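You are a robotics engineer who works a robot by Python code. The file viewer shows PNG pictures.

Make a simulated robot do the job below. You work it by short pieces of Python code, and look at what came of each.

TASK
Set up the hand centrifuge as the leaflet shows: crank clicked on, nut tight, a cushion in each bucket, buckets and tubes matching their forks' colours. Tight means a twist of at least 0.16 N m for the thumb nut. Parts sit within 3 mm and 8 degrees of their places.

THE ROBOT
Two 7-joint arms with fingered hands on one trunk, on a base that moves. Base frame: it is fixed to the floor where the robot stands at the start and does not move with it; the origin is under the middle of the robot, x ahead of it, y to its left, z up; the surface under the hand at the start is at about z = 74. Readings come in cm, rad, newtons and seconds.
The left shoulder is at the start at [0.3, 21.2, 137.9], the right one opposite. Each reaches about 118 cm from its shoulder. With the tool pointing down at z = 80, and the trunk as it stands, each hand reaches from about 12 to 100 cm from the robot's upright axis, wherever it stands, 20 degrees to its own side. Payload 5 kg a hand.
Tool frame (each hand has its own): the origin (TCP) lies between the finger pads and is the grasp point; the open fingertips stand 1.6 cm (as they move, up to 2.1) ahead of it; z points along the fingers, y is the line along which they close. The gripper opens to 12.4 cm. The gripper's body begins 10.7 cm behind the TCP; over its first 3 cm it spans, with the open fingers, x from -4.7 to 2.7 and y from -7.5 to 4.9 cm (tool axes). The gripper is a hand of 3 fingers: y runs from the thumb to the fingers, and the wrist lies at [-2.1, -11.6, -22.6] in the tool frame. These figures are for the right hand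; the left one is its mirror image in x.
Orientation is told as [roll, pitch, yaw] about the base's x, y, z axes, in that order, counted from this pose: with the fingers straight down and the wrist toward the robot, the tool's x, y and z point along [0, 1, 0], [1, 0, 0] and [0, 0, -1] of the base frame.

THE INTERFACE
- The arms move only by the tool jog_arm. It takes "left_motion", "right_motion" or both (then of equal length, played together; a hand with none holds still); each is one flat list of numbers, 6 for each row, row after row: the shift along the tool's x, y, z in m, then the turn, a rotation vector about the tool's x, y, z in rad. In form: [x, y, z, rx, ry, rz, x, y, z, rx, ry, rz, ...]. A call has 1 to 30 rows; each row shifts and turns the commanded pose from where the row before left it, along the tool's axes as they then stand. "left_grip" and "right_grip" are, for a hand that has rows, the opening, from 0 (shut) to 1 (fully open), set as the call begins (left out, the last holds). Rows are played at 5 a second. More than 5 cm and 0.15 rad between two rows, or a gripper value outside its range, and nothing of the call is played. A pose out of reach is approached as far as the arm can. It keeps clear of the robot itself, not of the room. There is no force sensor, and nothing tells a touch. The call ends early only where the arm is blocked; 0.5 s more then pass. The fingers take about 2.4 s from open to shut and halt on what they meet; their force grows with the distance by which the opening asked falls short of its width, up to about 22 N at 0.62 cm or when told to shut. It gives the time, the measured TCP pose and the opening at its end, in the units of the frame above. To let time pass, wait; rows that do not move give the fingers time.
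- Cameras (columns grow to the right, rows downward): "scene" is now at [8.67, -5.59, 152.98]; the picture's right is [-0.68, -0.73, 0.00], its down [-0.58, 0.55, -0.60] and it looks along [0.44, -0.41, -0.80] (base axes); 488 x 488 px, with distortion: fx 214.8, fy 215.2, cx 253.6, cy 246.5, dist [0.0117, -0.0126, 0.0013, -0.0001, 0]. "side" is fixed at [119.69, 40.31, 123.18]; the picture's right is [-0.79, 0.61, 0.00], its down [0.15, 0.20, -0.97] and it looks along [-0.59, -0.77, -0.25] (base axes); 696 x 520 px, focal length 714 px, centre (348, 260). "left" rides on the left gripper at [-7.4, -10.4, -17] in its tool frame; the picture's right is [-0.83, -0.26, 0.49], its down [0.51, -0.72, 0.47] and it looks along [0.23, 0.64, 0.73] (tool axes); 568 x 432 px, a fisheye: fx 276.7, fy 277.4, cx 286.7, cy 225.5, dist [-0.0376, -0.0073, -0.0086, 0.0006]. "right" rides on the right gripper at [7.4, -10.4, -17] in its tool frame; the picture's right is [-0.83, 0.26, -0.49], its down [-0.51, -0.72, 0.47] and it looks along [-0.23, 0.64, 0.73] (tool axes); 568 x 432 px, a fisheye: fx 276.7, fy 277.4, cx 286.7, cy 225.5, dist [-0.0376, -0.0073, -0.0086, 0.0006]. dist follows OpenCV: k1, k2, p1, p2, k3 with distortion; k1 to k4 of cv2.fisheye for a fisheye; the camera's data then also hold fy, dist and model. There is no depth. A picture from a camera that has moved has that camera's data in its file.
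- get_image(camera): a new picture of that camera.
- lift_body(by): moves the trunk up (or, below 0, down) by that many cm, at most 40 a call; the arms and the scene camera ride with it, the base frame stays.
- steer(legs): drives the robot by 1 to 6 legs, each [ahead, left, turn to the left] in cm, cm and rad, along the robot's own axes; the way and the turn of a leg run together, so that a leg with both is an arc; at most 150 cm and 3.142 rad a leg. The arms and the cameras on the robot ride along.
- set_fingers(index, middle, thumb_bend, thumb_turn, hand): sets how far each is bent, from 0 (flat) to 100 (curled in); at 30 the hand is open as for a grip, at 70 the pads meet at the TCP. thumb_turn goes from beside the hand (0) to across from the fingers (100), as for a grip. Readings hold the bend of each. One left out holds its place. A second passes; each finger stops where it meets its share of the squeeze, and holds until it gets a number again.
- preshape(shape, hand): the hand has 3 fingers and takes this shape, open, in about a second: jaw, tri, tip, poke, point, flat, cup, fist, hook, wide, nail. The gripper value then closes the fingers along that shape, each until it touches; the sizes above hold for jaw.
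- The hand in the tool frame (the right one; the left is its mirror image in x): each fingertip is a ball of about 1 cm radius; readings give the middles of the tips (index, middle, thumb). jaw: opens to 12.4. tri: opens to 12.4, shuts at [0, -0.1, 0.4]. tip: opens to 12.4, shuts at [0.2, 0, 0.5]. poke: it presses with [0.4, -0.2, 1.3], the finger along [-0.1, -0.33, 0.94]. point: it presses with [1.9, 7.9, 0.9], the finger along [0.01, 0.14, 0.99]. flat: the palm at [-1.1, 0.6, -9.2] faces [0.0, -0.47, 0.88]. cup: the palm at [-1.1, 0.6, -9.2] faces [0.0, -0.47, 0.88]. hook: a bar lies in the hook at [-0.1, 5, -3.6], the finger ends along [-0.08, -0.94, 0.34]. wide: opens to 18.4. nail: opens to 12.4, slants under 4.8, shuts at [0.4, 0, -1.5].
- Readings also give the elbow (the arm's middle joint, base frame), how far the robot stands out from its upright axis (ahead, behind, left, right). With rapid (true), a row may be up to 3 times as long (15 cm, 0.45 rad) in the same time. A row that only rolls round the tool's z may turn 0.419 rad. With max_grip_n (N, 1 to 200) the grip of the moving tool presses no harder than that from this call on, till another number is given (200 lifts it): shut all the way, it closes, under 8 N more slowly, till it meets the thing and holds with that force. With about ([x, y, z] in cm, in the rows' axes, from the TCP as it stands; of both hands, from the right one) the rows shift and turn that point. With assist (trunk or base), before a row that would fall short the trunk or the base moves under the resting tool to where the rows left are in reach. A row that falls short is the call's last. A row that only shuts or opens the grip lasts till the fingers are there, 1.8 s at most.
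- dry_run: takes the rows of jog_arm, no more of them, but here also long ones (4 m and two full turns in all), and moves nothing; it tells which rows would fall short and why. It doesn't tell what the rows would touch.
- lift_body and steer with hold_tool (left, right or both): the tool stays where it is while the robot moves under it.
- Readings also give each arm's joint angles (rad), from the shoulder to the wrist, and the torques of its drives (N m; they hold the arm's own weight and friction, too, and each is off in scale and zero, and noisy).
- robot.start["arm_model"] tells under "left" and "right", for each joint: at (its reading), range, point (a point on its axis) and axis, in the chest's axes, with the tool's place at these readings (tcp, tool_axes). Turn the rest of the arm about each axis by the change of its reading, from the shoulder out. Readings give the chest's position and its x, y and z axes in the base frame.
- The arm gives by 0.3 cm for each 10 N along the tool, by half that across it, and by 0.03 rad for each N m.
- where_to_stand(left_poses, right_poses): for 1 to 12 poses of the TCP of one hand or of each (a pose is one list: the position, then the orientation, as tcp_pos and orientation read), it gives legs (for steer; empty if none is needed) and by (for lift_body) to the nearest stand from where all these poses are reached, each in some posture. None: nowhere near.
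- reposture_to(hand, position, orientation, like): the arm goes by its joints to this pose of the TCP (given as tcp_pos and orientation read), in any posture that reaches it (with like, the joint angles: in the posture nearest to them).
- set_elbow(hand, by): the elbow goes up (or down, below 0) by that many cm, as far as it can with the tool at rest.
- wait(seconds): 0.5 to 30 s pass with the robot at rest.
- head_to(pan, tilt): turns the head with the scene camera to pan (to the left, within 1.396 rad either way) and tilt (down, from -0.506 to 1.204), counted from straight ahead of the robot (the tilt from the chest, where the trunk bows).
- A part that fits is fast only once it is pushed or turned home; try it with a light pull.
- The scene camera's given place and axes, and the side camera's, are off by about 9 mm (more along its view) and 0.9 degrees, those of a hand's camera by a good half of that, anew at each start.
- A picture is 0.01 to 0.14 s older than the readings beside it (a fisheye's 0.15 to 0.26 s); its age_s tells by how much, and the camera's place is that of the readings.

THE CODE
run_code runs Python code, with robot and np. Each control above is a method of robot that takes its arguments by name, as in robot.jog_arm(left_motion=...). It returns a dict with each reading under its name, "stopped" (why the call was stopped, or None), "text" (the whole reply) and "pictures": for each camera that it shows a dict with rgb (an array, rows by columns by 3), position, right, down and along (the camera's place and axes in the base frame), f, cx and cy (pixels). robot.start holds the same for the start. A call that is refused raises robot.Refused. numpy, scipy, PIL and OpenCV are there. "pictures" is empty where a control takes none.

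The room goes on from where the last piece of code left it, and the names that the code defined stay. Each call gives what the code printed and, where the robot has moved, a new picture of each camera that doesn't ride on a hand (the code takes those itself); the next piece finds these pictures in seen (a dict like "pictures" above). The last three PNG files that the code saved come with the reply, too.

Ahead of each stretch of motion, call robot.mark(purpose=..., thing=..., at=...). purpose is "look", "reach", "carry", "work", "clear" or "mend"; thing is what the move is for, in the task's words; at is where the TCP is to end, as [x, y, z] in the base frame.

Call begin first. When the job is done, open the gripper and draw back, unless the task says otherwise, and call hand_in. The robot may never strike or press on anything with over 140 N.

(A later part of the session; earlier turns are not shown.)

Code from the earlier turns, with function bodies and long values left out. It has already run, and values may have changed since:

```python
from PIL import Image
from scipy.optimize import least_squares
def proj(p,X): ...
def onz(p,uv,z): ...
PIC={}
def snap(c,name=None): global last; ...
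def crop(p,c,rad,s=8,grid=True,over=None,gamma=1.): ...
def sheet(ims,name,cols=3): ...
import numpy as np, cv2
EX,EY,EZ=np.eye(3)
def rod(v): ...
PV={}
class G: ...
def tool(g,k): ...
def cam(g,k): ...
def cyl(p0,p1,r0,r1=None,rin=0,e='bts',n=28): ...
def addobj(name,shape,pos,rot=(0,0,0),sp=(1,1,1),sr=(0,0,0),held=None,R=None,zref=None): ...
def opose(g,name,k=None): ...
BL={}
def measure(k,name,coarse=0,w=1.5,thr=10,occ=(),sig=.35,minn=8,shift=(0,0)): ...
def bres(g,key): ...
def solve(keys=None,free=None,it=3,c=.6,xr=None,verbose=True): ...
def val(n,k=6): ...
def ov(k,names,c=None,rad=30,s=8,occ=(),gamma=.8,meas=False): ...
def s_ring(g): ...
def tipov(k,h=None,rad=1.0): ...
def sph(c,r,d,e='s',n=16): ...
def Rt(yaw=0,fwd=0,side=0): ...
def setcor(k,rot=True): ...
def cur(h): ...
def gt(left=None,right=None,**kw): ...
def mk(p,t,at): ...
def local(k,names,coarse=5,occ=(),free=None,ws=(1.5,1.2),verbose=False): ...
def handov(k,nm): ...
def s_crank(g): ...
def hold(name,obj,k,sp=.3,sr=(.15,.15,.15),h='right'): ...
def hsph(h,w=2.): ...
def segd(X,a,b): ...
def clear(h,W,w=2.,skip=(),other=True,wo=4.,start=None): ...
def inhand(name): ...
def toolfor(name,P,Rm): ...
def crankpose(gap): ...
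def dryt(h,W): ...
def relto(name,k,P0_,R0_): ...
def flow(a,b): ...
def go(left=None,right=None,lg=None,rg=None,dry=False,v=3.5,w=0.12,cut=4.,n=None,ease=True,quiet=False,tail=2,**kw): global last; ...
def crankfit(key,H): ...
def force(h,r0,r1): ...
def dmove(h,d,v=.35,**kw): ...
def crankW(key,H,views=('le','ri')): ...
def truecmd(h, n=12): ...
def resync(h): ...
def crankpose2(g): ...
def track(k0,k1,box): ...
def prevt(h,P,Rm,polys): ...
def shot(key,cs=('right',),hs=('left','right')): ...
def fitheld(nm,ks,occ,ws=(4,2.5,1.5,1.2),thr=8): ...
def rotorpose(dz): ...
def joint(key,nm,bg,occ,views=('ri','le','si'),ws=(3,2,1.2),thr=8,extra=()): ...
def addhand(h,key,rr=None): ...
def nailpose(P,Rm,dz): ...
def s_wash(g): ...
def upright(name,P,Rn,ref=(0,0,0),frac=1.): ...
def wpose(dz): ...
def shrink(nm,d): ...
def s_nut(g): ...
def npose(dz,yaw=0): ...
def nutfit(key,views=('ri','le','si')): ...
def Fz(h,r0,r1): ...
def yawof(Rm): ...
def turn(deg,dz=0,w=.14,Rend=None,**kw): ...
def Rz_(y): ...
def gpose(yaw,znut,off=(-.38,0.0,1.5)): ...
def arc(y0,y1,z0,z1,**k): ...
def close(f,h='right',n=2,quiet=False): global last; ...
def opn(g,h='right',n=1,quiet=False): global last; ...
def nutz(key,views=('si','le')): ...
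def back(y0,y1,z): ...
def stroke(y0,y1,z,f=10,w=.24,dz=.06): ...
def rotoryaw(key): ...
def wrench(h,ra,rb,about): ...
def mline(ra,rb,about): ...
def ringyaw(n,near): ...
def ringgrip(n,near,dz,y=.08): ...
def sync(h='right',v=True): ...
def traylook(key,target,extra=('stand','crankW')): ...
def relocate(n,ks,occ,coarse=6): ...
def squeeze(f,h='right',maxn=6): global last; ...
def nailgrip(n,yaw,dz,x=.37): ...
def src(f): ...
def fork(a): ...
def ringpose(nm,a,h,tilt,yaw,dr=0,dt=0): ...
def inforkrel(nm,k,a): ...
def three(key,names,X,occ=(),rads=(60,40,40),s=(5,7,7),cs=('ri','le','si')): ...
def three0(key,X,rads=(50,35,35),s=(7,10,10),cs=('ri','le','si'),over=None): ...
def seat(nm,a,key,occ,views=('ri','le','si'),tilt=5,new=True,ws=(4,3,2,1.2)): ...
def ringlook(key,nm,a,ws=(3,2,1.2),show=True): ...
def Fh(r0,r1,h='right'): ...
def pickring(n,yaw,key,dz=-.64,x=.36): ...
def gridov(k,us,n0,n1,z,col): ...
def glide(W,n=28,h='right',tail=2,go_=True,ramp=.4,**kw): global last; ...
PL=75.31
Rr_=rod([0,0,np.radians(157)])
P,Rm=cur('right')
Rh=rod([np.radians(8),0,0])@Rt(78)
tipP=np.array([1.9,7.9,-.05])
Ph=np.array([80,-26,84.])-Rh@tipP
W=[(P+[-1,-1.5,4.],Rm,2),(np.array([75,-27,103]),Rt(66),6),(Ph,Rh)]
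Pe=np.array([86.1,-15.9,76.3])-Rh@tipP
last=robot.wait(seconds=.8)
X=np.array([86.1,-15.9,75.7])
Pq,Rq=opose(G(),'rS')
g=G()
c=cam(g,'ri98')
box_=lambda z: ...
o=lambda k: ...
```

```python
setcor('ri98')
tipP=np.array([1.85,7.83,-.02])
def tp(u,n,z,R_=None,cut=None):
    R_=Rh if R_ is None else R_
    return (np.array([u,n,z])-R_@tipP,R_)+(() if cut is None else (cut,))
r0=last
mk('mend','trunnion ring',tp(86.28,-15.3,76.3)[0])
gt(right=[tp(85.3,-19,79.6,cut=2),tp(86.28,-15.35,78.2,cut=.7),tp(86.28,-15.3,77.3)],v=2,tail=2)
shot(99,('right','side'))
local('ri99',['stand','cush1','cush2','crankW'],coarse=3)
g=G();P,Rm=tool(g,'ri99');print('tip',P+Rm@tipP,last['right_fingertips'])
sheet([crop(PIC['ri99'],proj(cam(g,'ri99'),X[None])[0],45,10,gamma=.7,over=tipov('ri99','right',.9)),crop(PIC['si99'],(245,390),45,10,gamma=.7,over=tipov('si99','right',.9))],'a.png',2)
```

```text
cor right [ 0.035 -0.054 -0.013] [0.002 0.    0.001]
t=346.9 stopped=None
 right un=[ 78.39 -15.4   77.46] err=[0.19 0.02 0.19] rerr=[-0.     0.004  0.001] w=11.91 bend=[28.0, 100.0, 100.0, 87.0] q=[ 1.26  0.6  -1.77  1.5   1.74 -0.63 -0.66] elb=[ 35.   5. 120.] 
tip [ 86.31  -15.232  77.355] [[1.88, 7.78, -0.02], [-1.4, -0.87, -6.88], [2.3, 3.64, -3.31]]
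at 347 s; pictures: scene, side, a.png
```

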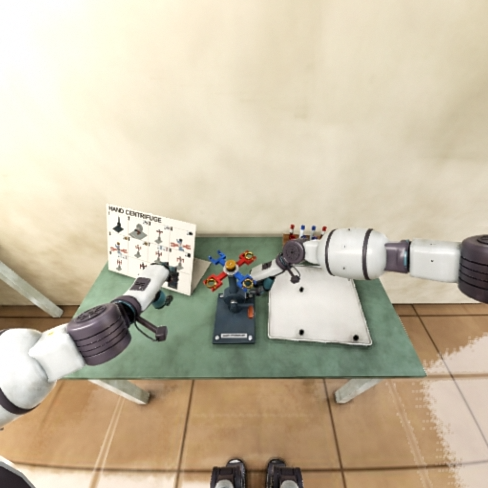

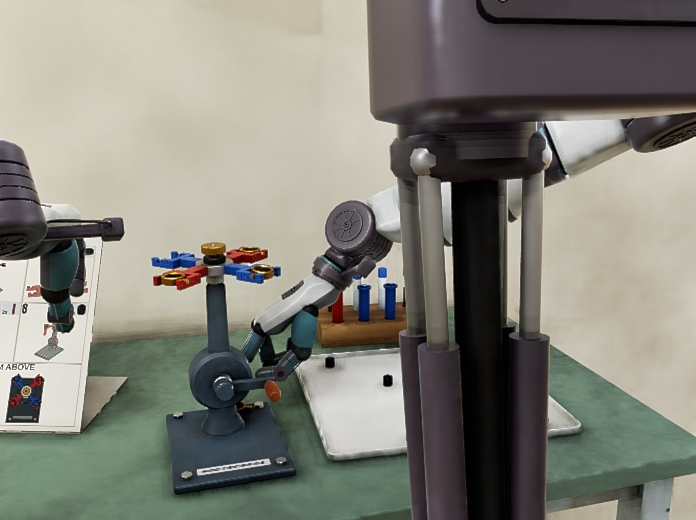

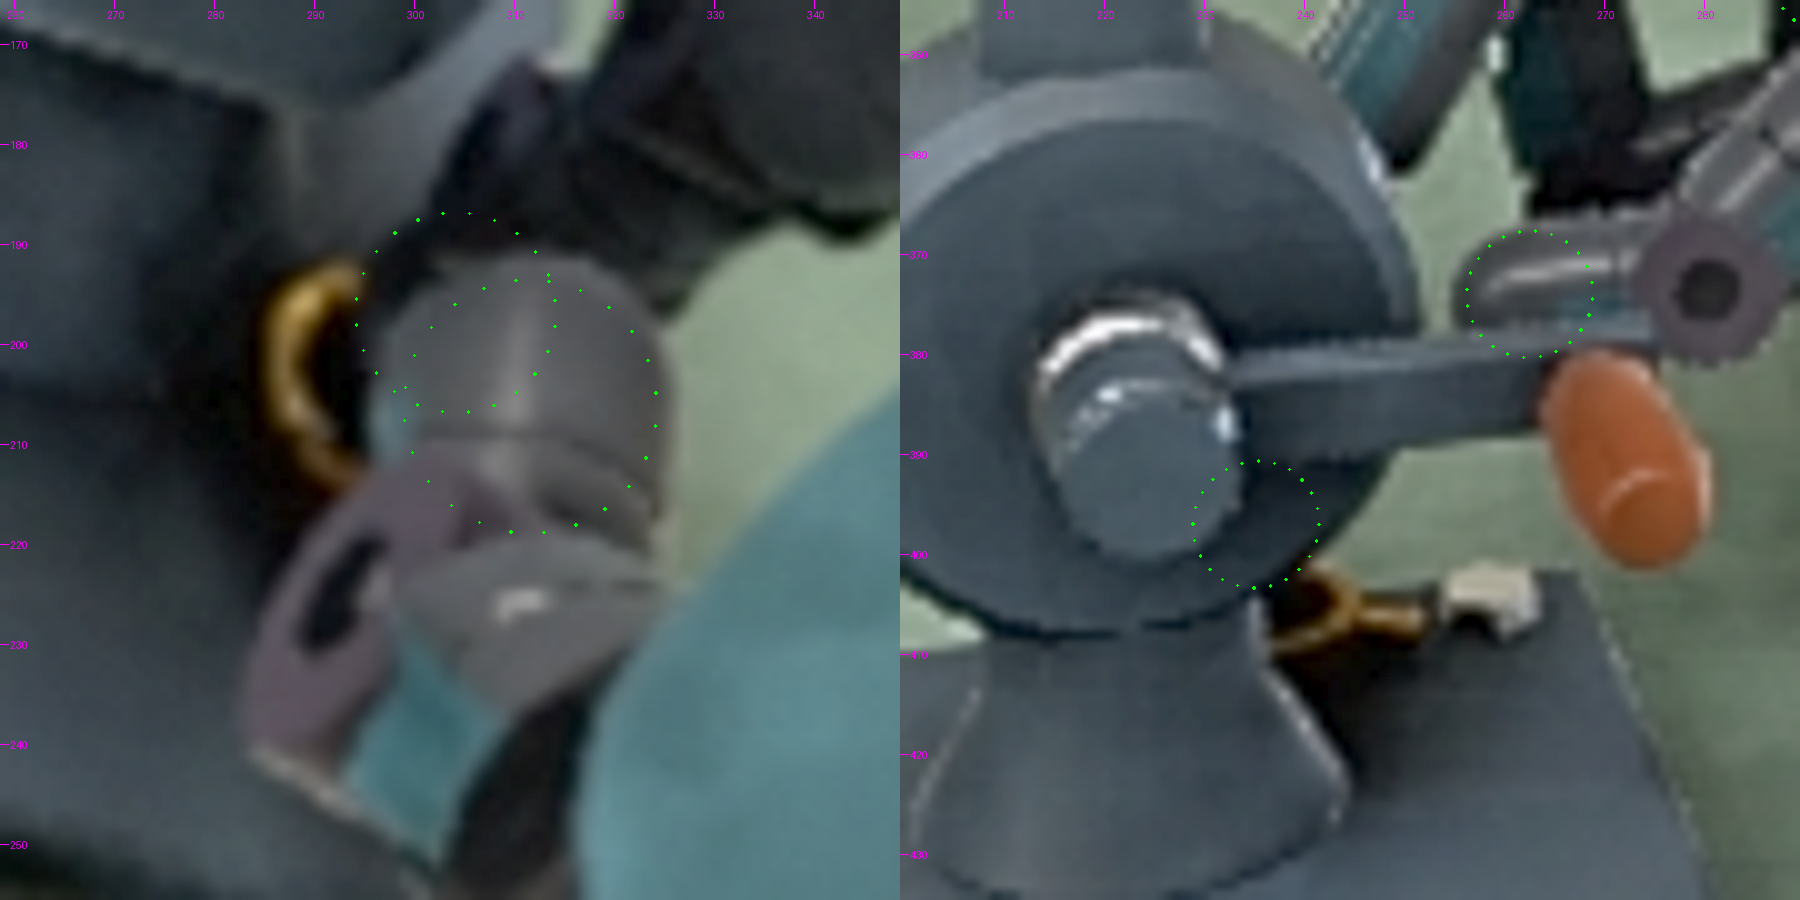

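```python
setcor('ri99')
r0=last
gt(right=[tp(86.28,-15.25,76.28)],v=.5,tail=1);print(Fh(r0,last).round(1))
gt(right=[tp(86.28,-18.1,76.25)],v=.5,tail=2);print(Fh(r0,last).round(1))
shot(100,('right','side','left'))
g=G();X=np.array([86.3,-18,75.5])
sheet([crop(PIC['ri100'],proj(cam(g,'ri100'),X[None])[0],45,10,gamma=.7,over=tipov('ri100','right',.9)),crop(PIC['si100'],(245,390),45,10,gamma=.7,over=tipov('si100','right',.9))],'a.png',2)
```

```text
cor right [0.064 0.007 0.057] [-0.003  0.002  0.002]
t=348.2 stopped=None
 right un=[ 78.24 -15.46  76.12] err=[ 0.06 -0.03 -0.06] rerr=[-0.     0.001 -0.002] w=11.91 bend=[28.0, 100.0, 100.0, 87.0] q=[ 1.25  0.6  -1.78  1.48  1.77 -0.62 -0.69] elb=[ 35.   5. 120.] 
[-0.6  0.2  0.4]
t=350.2 stopped=None
 right un=[ 78.23 -18.25  76.17] err=[0.06 0.03 0.02] rerr=[-0.     0.001 -0.002] w=11.91 bend=[28.0, 100.0, 100.0, 87.0] q=[ 1.24  0.56 -1.73  1.39  1.82 -0.67 -0.76] elb=[ 37.   5. 119.] 
[-1.  -0.1  1.6]
at 350 s; pictures: scene, side, a.png
```

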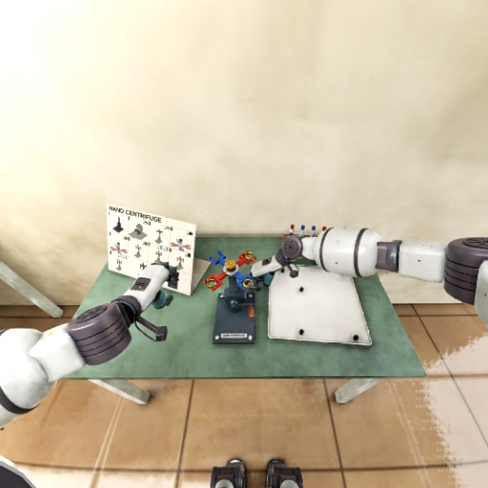

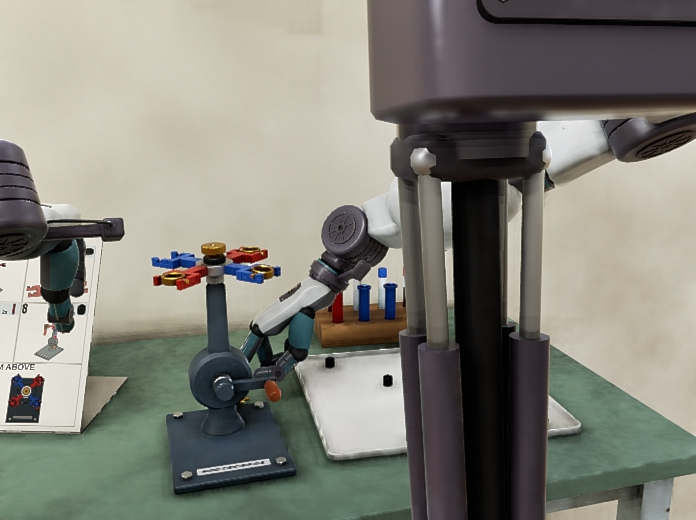

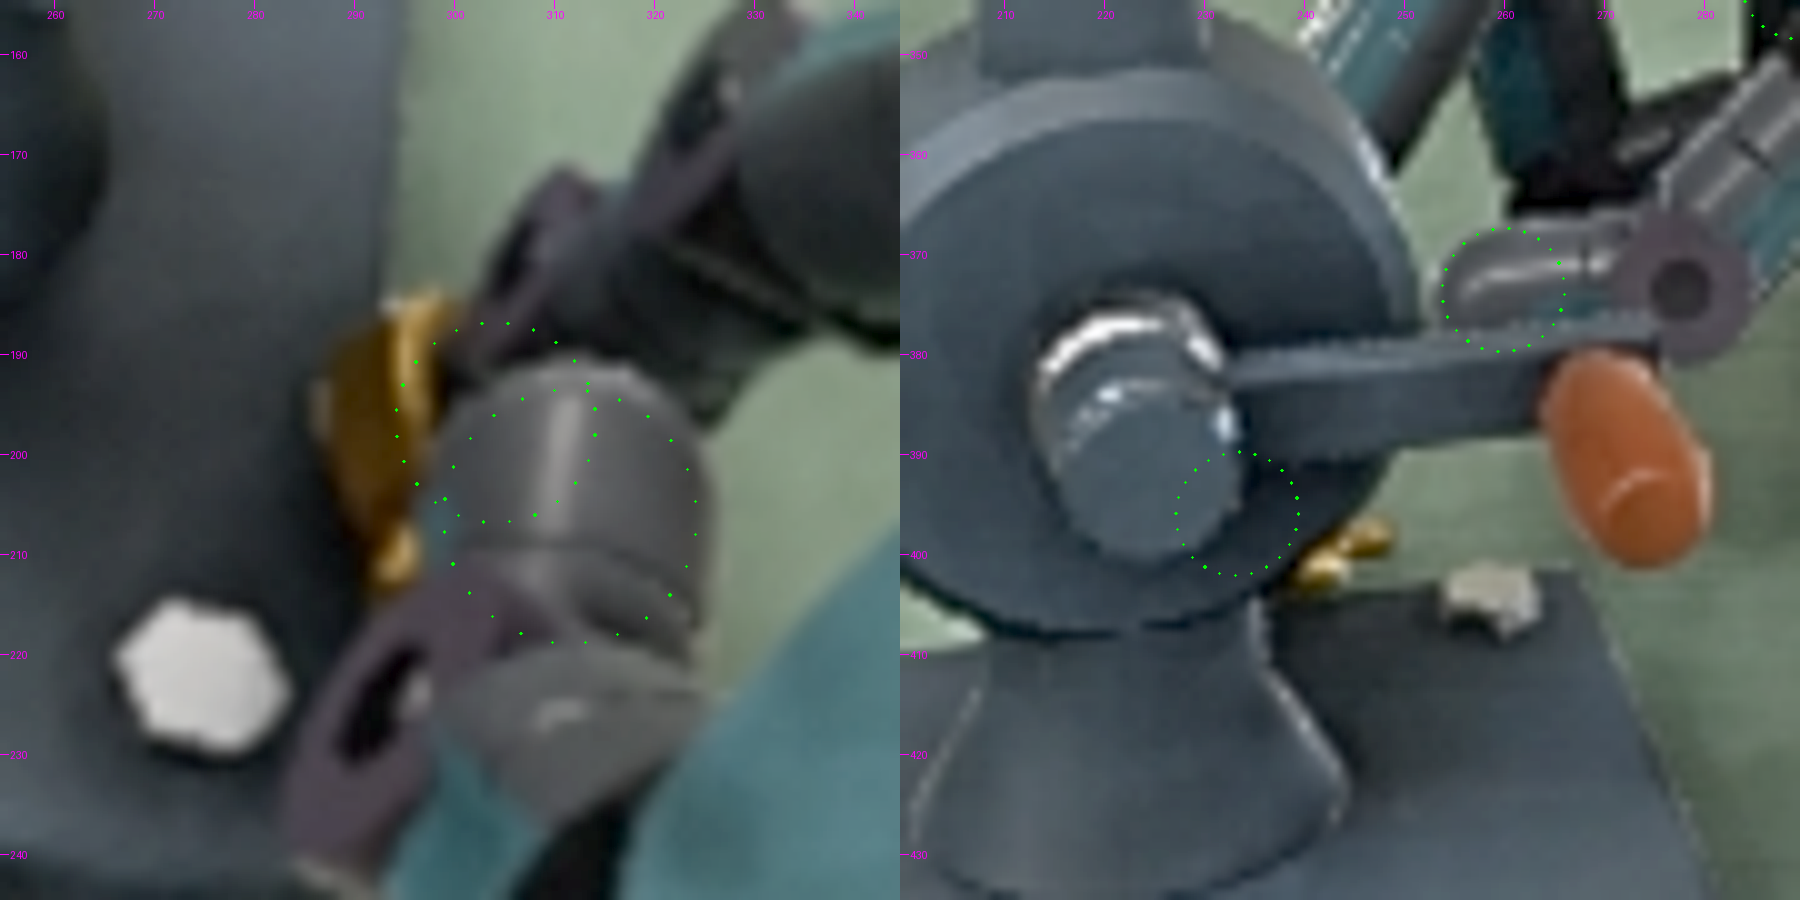

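```python
r0=last
gt(right=[tp(86.28,-18.7,75.72,cut=.3),tp(86.25,-19.45,75.5,cut=.3),tp(86.2,-20.2,75.15,cut=.3),tp(85.8,-22.5,75.12)],v=.45,tail=2);print(Fh(r0,last).round(1))
shot(101,('right','side','left'));snap('scene','sc101')
g=G();X=np.array([85.8,-22.3,74.5])
sheet([crop(PIC[k],proj(cam(g,k),X[None])[0],r_,s_,gamma=.7,over=tipov(k,'right',.9) if k[:2]!='sc' else None) for k,r_,s_ in(('ri101',45,10),('si101',45,10),('le101',45,10),('sc101',30,15))],'a.png',2)
```

```text
t=353.3 stopped=None
 right un=[ 77.86 -22.69  75.03] err=[ 0.17 -0.    0.01] rerr=[-0.     0.001 -0.002] w=0.00 bend=[28.0, 100.0, 100.0, 87.0] q=[ 1.21  0.49 -1.67  1.22  1.9  -0.74 -0.9 ] elb=[ 40.   4. 117.] 
[-0.5  0.1  1.5]
at 353 s; pictures: scene, side, a.png
```

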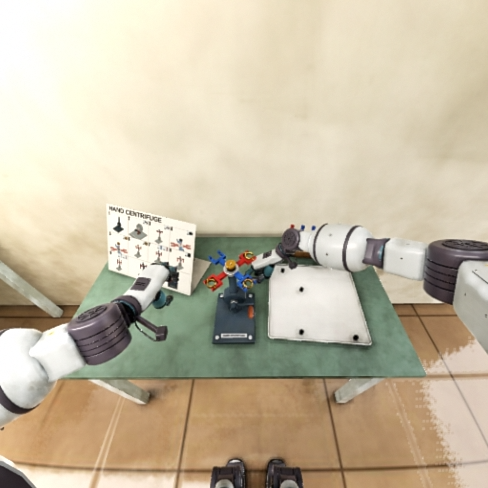

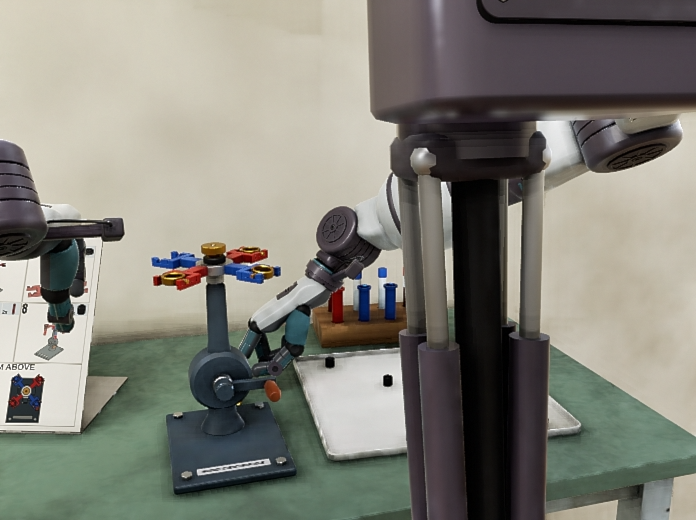

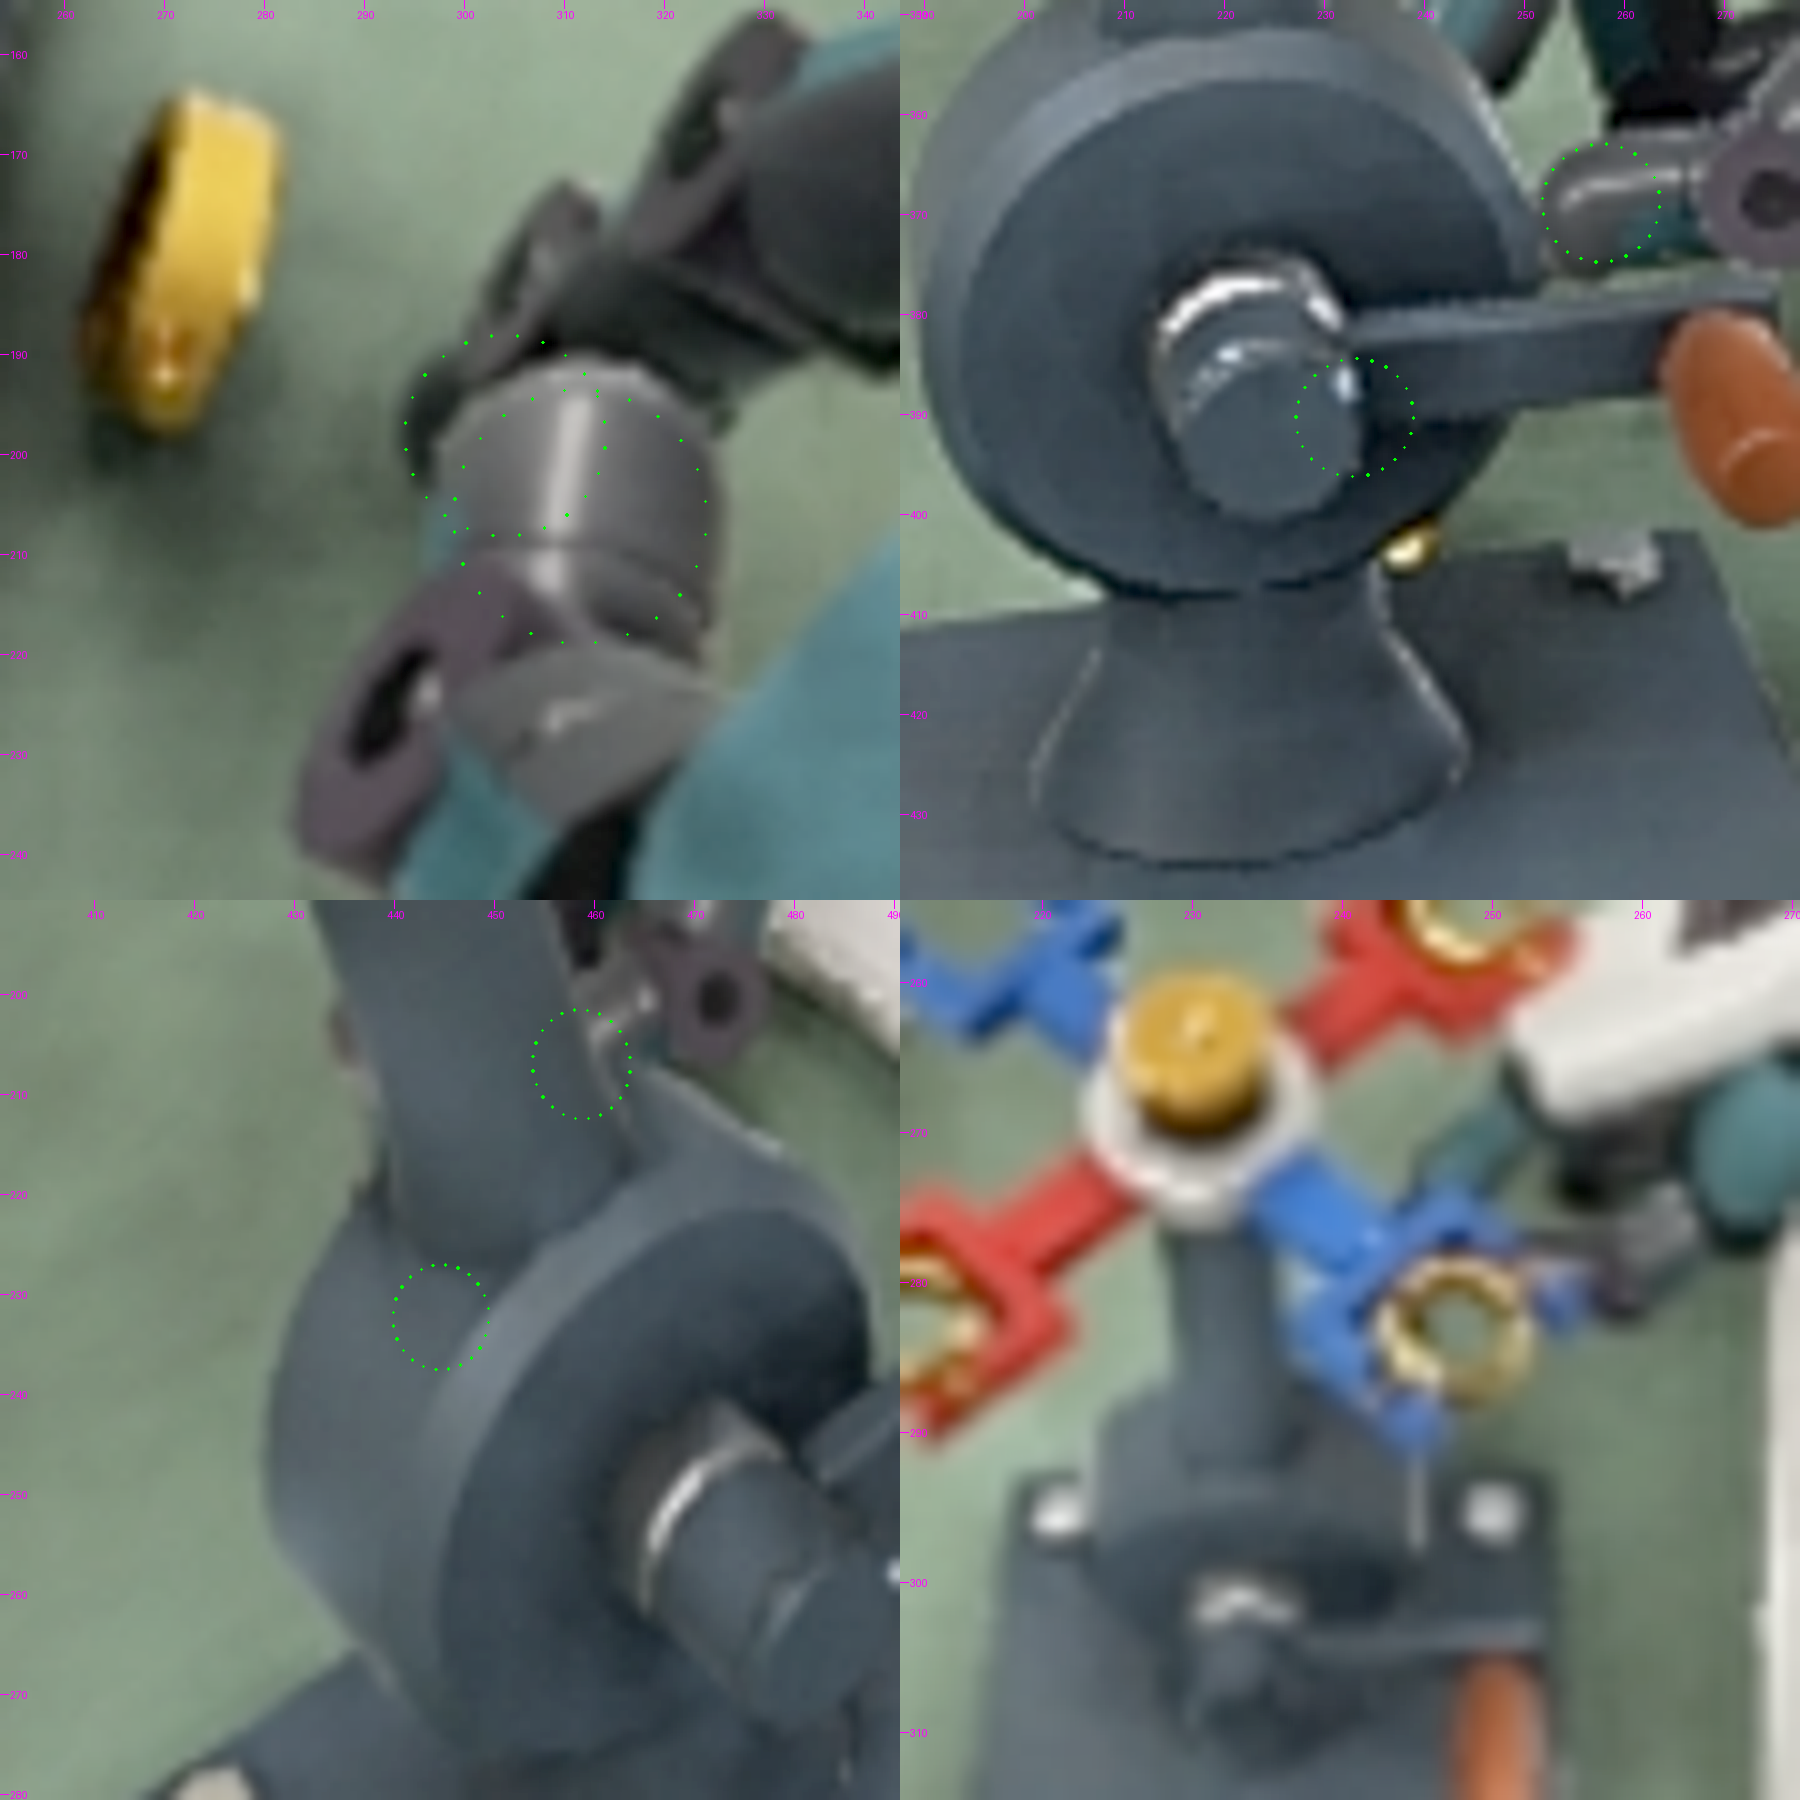

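```python
local('ri101',['stand','cush1','cush2','crankW'],coarse=3)
g=G();c=cam(g,'ri101')
print(onz(c,np.array([[271.5,180]]),75.45),onz(c,np.array([[270,192]]),76.5))
res=[]
for roll in(-35,-20,0,20,35):
    Rs=rod([0,np.radians(roll),0])@rod([np.pi/2,0,0])
    ctr=onz(c,np.array([[271.5,180]]),75.45)[0]
    addobj('rS',s_ring,ctr-Rs@[0,0,.39],sp=(.4,.4,.1),sr=(.3,.3,.3),R=Rs)
    for kk in [k for k in BL if k[1]=='rS']: BL.pop(kk)
    for w in(3,2,1.2):
        measure('ri101','rS',w=w);solve([('ri101','rS')],lambda n:n.startswith('rS.'),verbose=False)
    Pq,Rq=opose(G(),'rS');print(roll,(Pq+Rq@[0,0,.39]).round(2),Rq[:,0].round(2),Rq[:,2].round(2),len(BL[('ri101','rS')]['i']),np.median(np.abs(bres(G(),('ri101','rS')))).round(2))
    res.append(ov('ri101',['rS'],c=(272,180),rad=25,s=12))
res.append(crop(PIC['ri101'],(272,180),25,12,gamma=.6))
sheet(res,'a.png',3)
```

```text
[[ 86.257 -19.252  75.45 ]] [[ 83.861 -19.04   76.5  ]]
-35 [ 86.12 -19.15  75.52] [0.8  0.01 0.61] [ 0.02 -1.   -0.02] 62 0.27
-20 [ 86.14 -19.16  75.52] [0.94 0.02 0.34] [ 0.03 -1.   -0.01] 56 0.2
0 [ 86.14 -19.16  75.51] [ 1.    0.03 -0.07] [ 0.03 -1.   -0.01] 58 0.21
20 [ 86.14 -19.16  75.51] [ 0.91  0.03 -0.41] [ 0.02 -1.   -0.02] 67 0.23
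35 [ 86.13 -19.16  75.52] [ 0.78  0.03 -0.62] [ 0.02 -1.   -0.02] 63 0.21
at 353 s; pictures: a.png
```

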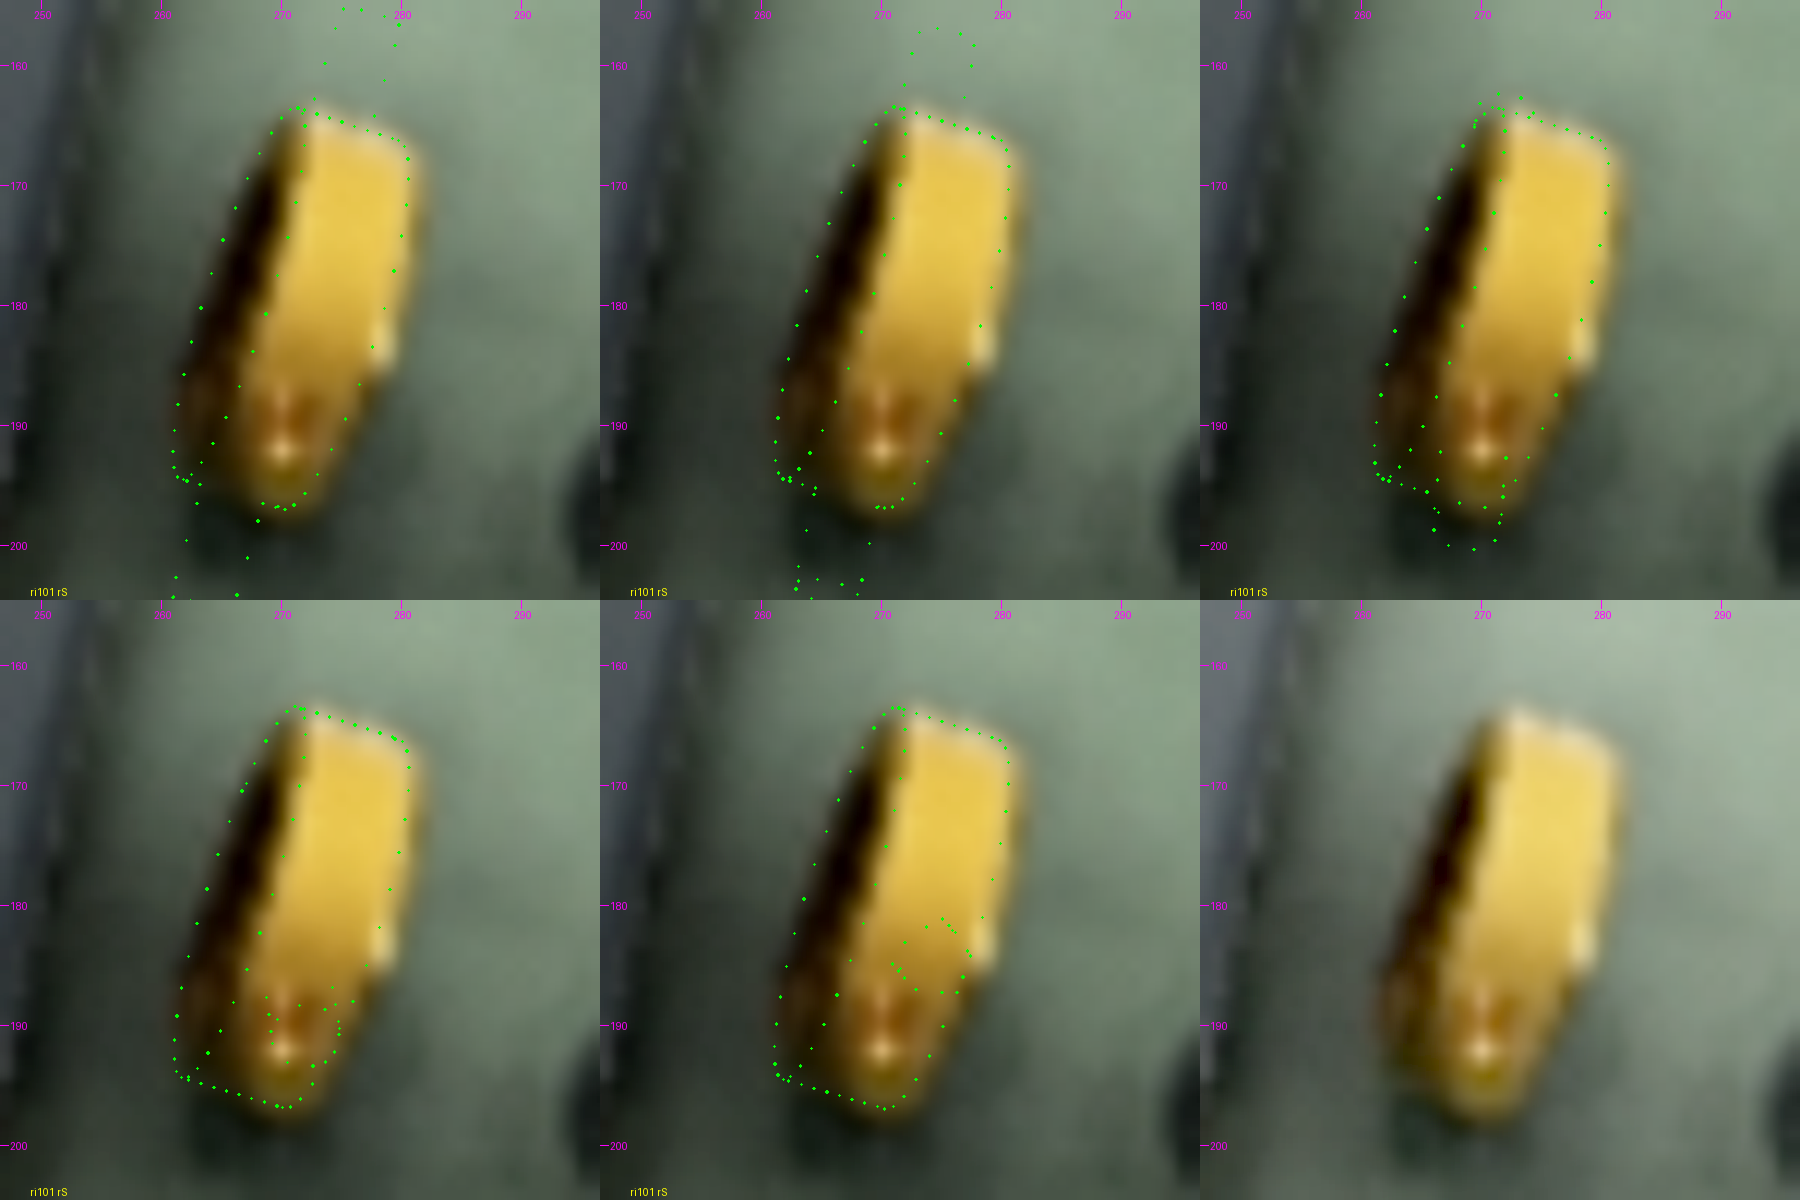

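```python
setcor('ri101')
r0=last
gt(right=[tp(85.9,-22.2,78.5,cut=1.2),tp(86.14,-17.5,78.7,cut=.8),tp(86.14,-17.5,77.2)],v=1.3,tail=0)
gt(right=[tp(86.14,-19.6,77.15,cut=.5),tp(86.1,-20.6,77.3)],v=.45,tail=3)
shot(102,('right','side'))
g=G();X=np.array([86.1,-21,74.5])
sheet([crop(PIC[k],proj(cam(g,k),X[None])[0],r_,s_,gamma=.7,over=tipov(k,'right',.9)) for k,r_,s_ in(('ri102',45,10),('si102',45,10))],'a.png',2)
```

```text
cor right [ 0.083 -0.006  0.068] [-0.    -0.001 -0.003]
t=355.6 stopped=None
 right un=[ 78.12 -17.75  77.09] err=[ 0.1  -0.08  0.  ] rerr=[-0.001 -0.     0.001] w=0.00 bend=[28.0, 100.0, 100.0, 87.0] q=[ 1.25  0.58 -1.75  1.42  1.82 -0.66 -0.74] elb=[ 36.   5. 120.] 
t=358.0 stopped=None
 right un=[ 78.   -20.81  77.29] err=[ 0.03 -0.04  0.1 ] rerr=[-0.001 -0.     0.001] w=0.00 bend=[28.0, 100.0, 100.0, 87.0] q=[ 1.24  0.54 -1.7   1.32  1.86 -0.72 -0.82] elb=[ 38.   5. 119.]
at 358 s; pictures: scene, side, a.png
```

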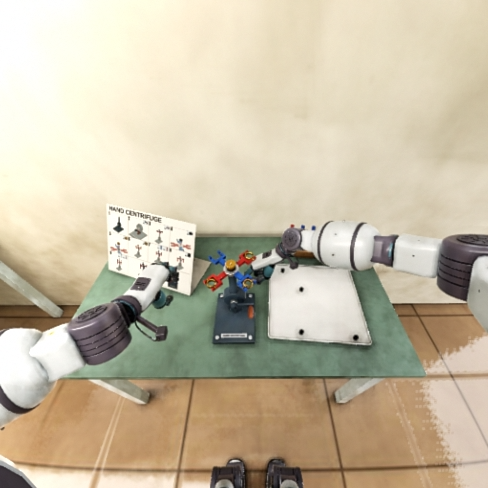

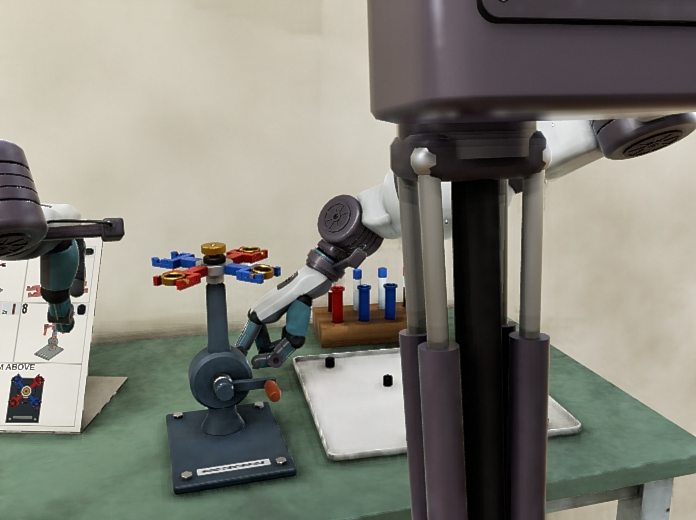

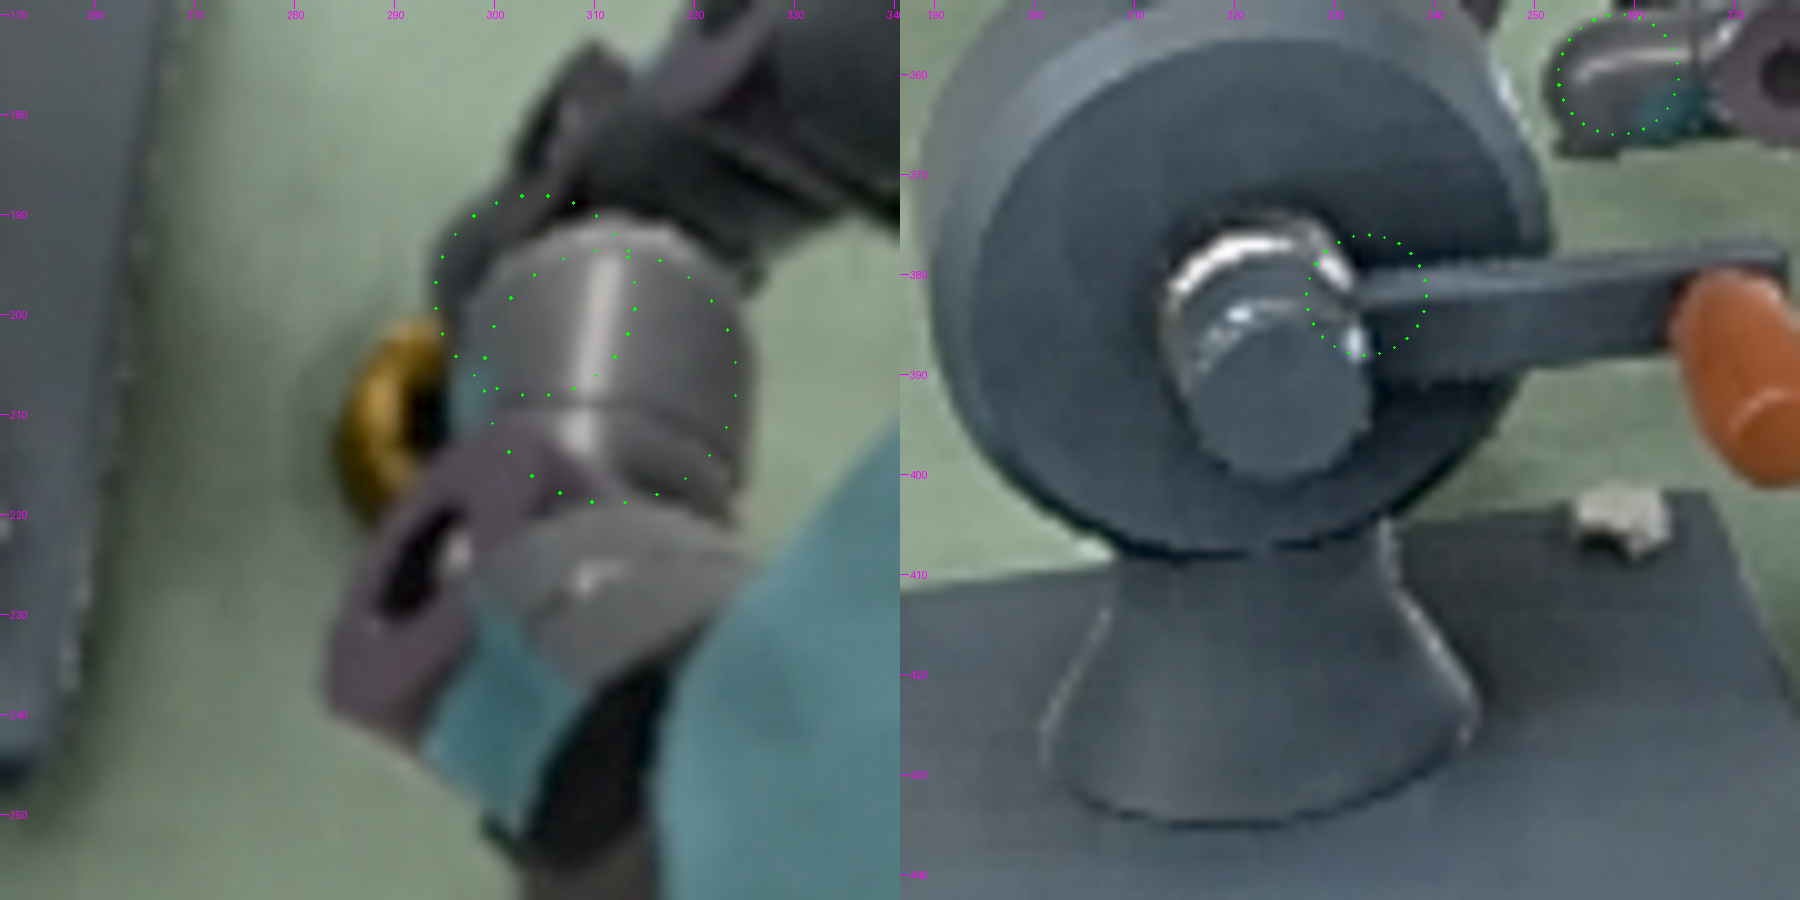

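```python
local('ri102',['stand','cush1','cush2','crankW'],coarse=3)
TZ=74.09
addobj('Hpt',lambda g:[sph([2.3,3.7,-3.3],1.3,EZ,e=''),cyl([2.3,3.7,-3.3],[2.8,1,-3.5],1.3,1.7,e=''),sph([3.2,1,-3.3],1.7,EZ,e=''),sph([1.85,7.83,0],1.05,EZ,e='')],[0,0,0],sp=(0,0,0),held='right')
addobj('rS',s_ring,[86.1,-21.0,TZ],sp=(.5,.5,0),sr=(0,0,0),R=rod([0,0,np.radians(15)]))
for kk in [k for k in BL if k[1]=='rS']: BL.pop(kk)
im0=ov('ri102',['rS'],c=(297,210),rad=25,s=16)
for w in(4,3,2,1.2):
    measure('ri102','rS',w=w,occ=['Hpt']);solve([('ri102','rS')],lambda n:n.startswith('rS.'),verbose=False)
print(val('rS'),len(BL[('ri102','rS')]['i']))
sheet([im0,ov('ri102',['rS'],c=(297,210),rad=25,s=16,occ=['Hpt'])],'a.png',2)
```

```text
Traceback (most recent call last):
  File "code155", line 9, in <module>
    print(val('rS'),len(BL[('ri102','rS')]['i']))
                        ~~^^^^^^^^^^^^^^^^
KeyError: ('ri102', 'rS')
at 358 s; pictures: none, as the robot has not moved
```

```python
c=cam(G(),'ri102')
bot=onz(c,np.array([[286.6,204],[284.5,208],[283.7,213],[285,218],[287.3,221]]),TZ+.05)[:,:2]
top=onz(c,np.array([[293,200.3],[290.3,201]]),TZ+.72)[:,:2]
A=np.vstack([bot,top])
s=least_squares(lambda p:np.linalg.norm(A-p,axis=1)-1.38,[86.1,-21]);print(s.x,s.fun.round(2))
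PV['rS.0'],PV['rS.1']=s.x
sheet([im0,ov('ri102',['rS'],c=(297,210),rad=25,s=16)],'a.png',2)
```

```text
[ 86.308 -21.116] [ 0.12 -0.02 -0.03  0.01  0.   -0.05 -0.03]
at 358 s; pictures: a.png
```

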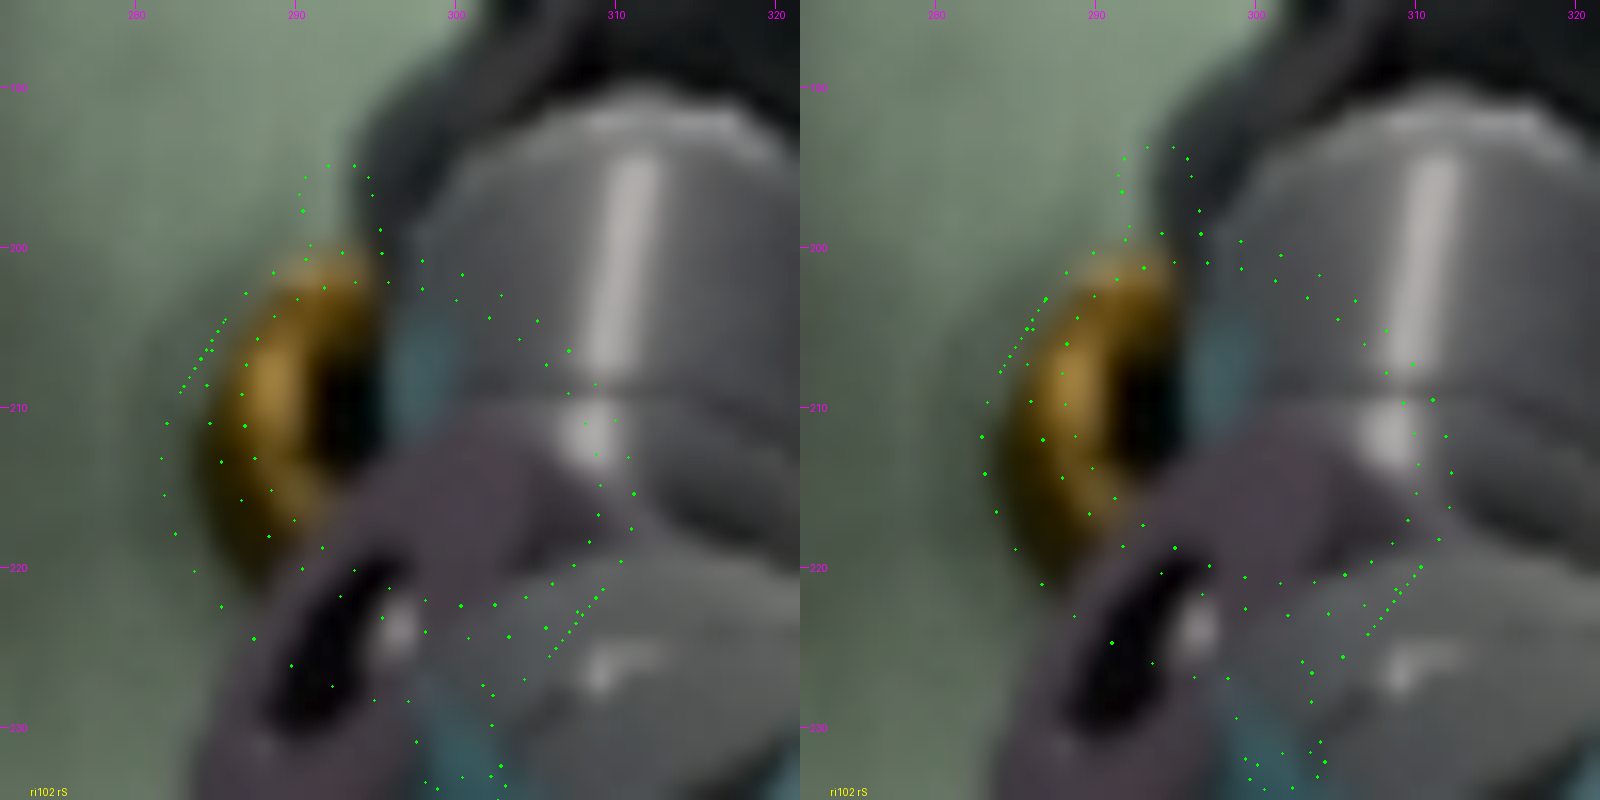

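```python
setcor('ri102')
Rq_=lambda y:rod([np.radians(8),0,0])@Rt(y)
zf=TZ+1.02
W=[tp(86.25,-21.25,76.6,cut=.4),tp(86.25,-21.25,zf)]
W2=[tp(82.3,-21.6,zf,Rq_(88),2.5),tp(82.5,-30,zf,Rq_(104))]
glide(W+W2,n=28,go_=False)
for y in(95,104,115): print(y,dryt('right',W+[W2[0],tp(82.5,-30,zf,Rq_(y))]).split('\n')[0] if False else '');dryt('right',W+[W2[0],tp(82.5,-30,zf,Rq_(y))])
clear('right',W2,w=1,start=W[-1][:2])
```

```text
cor right [-0.012 -0.043  0.053] [ 0.    -0.001  0.001]
max step [0.932 0.033] right hand would fall short: row 23, 24, 25, 27 (row 23: joint 4 at its end (1 is at the shoulder); short by 0.7 cm and 0.017 rad; the last pose is in reach with the trunk moved by -10.0 cm; with assist the robot looks for a place from which the rows are in reach)
95 
every row is in reach
right fingertips at the last pose, as now bent (base frame): [[65.9, -57.8, 75.0], [56.4, -59.4, 81.3], [62.0, -56.7, 78.2]]
104 
right hand would fall short: row 4 (row 4: the arm is stretched; short by 1.7 cm and 0.035 rad; the last pose is in reach with the trunk moved by -10.0 cm; with assist the robot looks for a place from which the rows are in reach)
right fingertips at the last pose, as now bent (base frame): [[65.9, -57.8, 75.0], [56.6, -60.8, 81.1], [61.8, -57.3, 78.1]]
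115 
right hand would fall short: row 4 (row 4: the arm is stretched; short by 3.9 cm and 0.157 rad; the last pose is in reach with the trunk moved by -15.0 cm; with assist the robot looks for a place from which the rows are in reach)
right fingertips at the last pose, as now bent (base frame): [[65.9, -57.8, 75.0], [57.2, -62.5, 80.9], [61.7, -58.1, 78.0]]
{'gear': (6.9, 4, [78.0, -21.0, 75.0]), 'rack': (3.4, 17, [75.0, -33.0, 75.0]), 'table': (-1.5, 5, [75.0, -33.0, 75.0])}
at 358 s; pictures: scene, side
```

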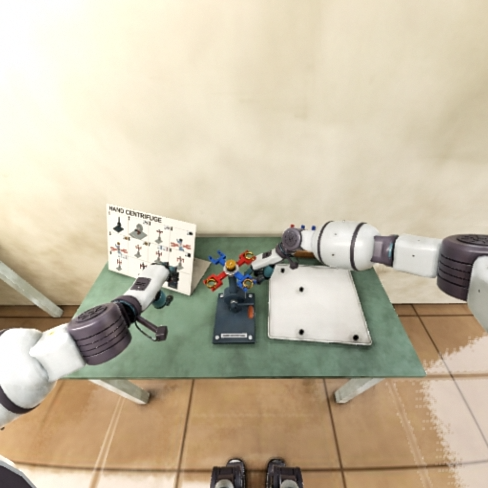

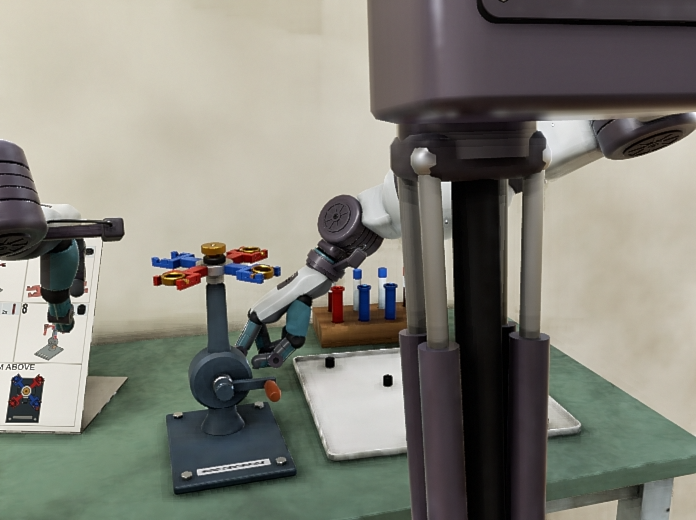

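```python
Rq_=lambda y,l:rod([np.radians(l),0,0])@Rt(y)
W2=[tp(81.2,-21.5,zf,Rq_(85,4),2.5),tp(80.8,-28.3,zf,Rq_(94,0),2),tp(83,-28.6,zf,Rq_(97,0))]
glide(W+W2,n=28,go_=False)
r0=last
mk('mend','trunnion ring',W2[-1][0])
gt(right=W,v=.6,tail=1);F=Fh(r0,last);print(F.round(1))
if F[2]>-2.5:
    glide(W2,n=18,tail=0)
    gt(right=[tp(82.85,-28.6,zf+.8,Rq_(97,0),.5),tp(82.5,-31,zf+4,Rq_(75,0))],v=1.5,tail=2)
shot(103,('right','side'))
g=G();X=np.array([82.7,-28.6,74.5])
sheet([crop(PIC[k],proj(cam(g,k),X[None])[0],r_,s_,gamma=.7,over=tipov(k,'right',.9)) for k,r_,s_ in(('ri103',45,10),('si103',45,10))],'a.png',2)
```

```text
max step [0.932 0.026] every row is in reach
t=359.5 stopped=None
 right un=[ 78.18 -21.37  75.04] err=[-0.04  0.01  0.03] rerr=[ 0.    -0.002 -0.003] w=0.00 bend=[28.0, 100.0, 100.0, 87.0] q=[ 1.21  0.51 -1.68  1.26  1.87 -0.71 -0.86] elb=[ 39.   4. 117.] 
[ 0.8 -0.1 -1.1]
t=363.2 stopped=None
 right un=[ 75.47 -31.26  74.99] err=[ 0.01  0.09 -0.05] rerr=[ 0.001 -0.    -0.   ] w=11.90 bend=[29.0, 100.0, 100.0, 87.0] q=[ 1.19  0.32 -1.52  0.8   2.01 -1.02 -1.52] elb=[ 47.   2. 116.] 
t=364.9 stopped=None
 right un=[ 74.46 -30.75  79.04] err=[-0.01 -0.04  0.  ] rerr=[ 0.002  0.002 -0.002] w=11.90 bend=[29.0, 100.0, 100.0, 87.0] q=[ 1.26  0.5  -1.64  1.15  1.88 -0.7  -0.95] elb=[ 40.   3. 120.]
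at 365 s; pictures: scene, side, a.png
```

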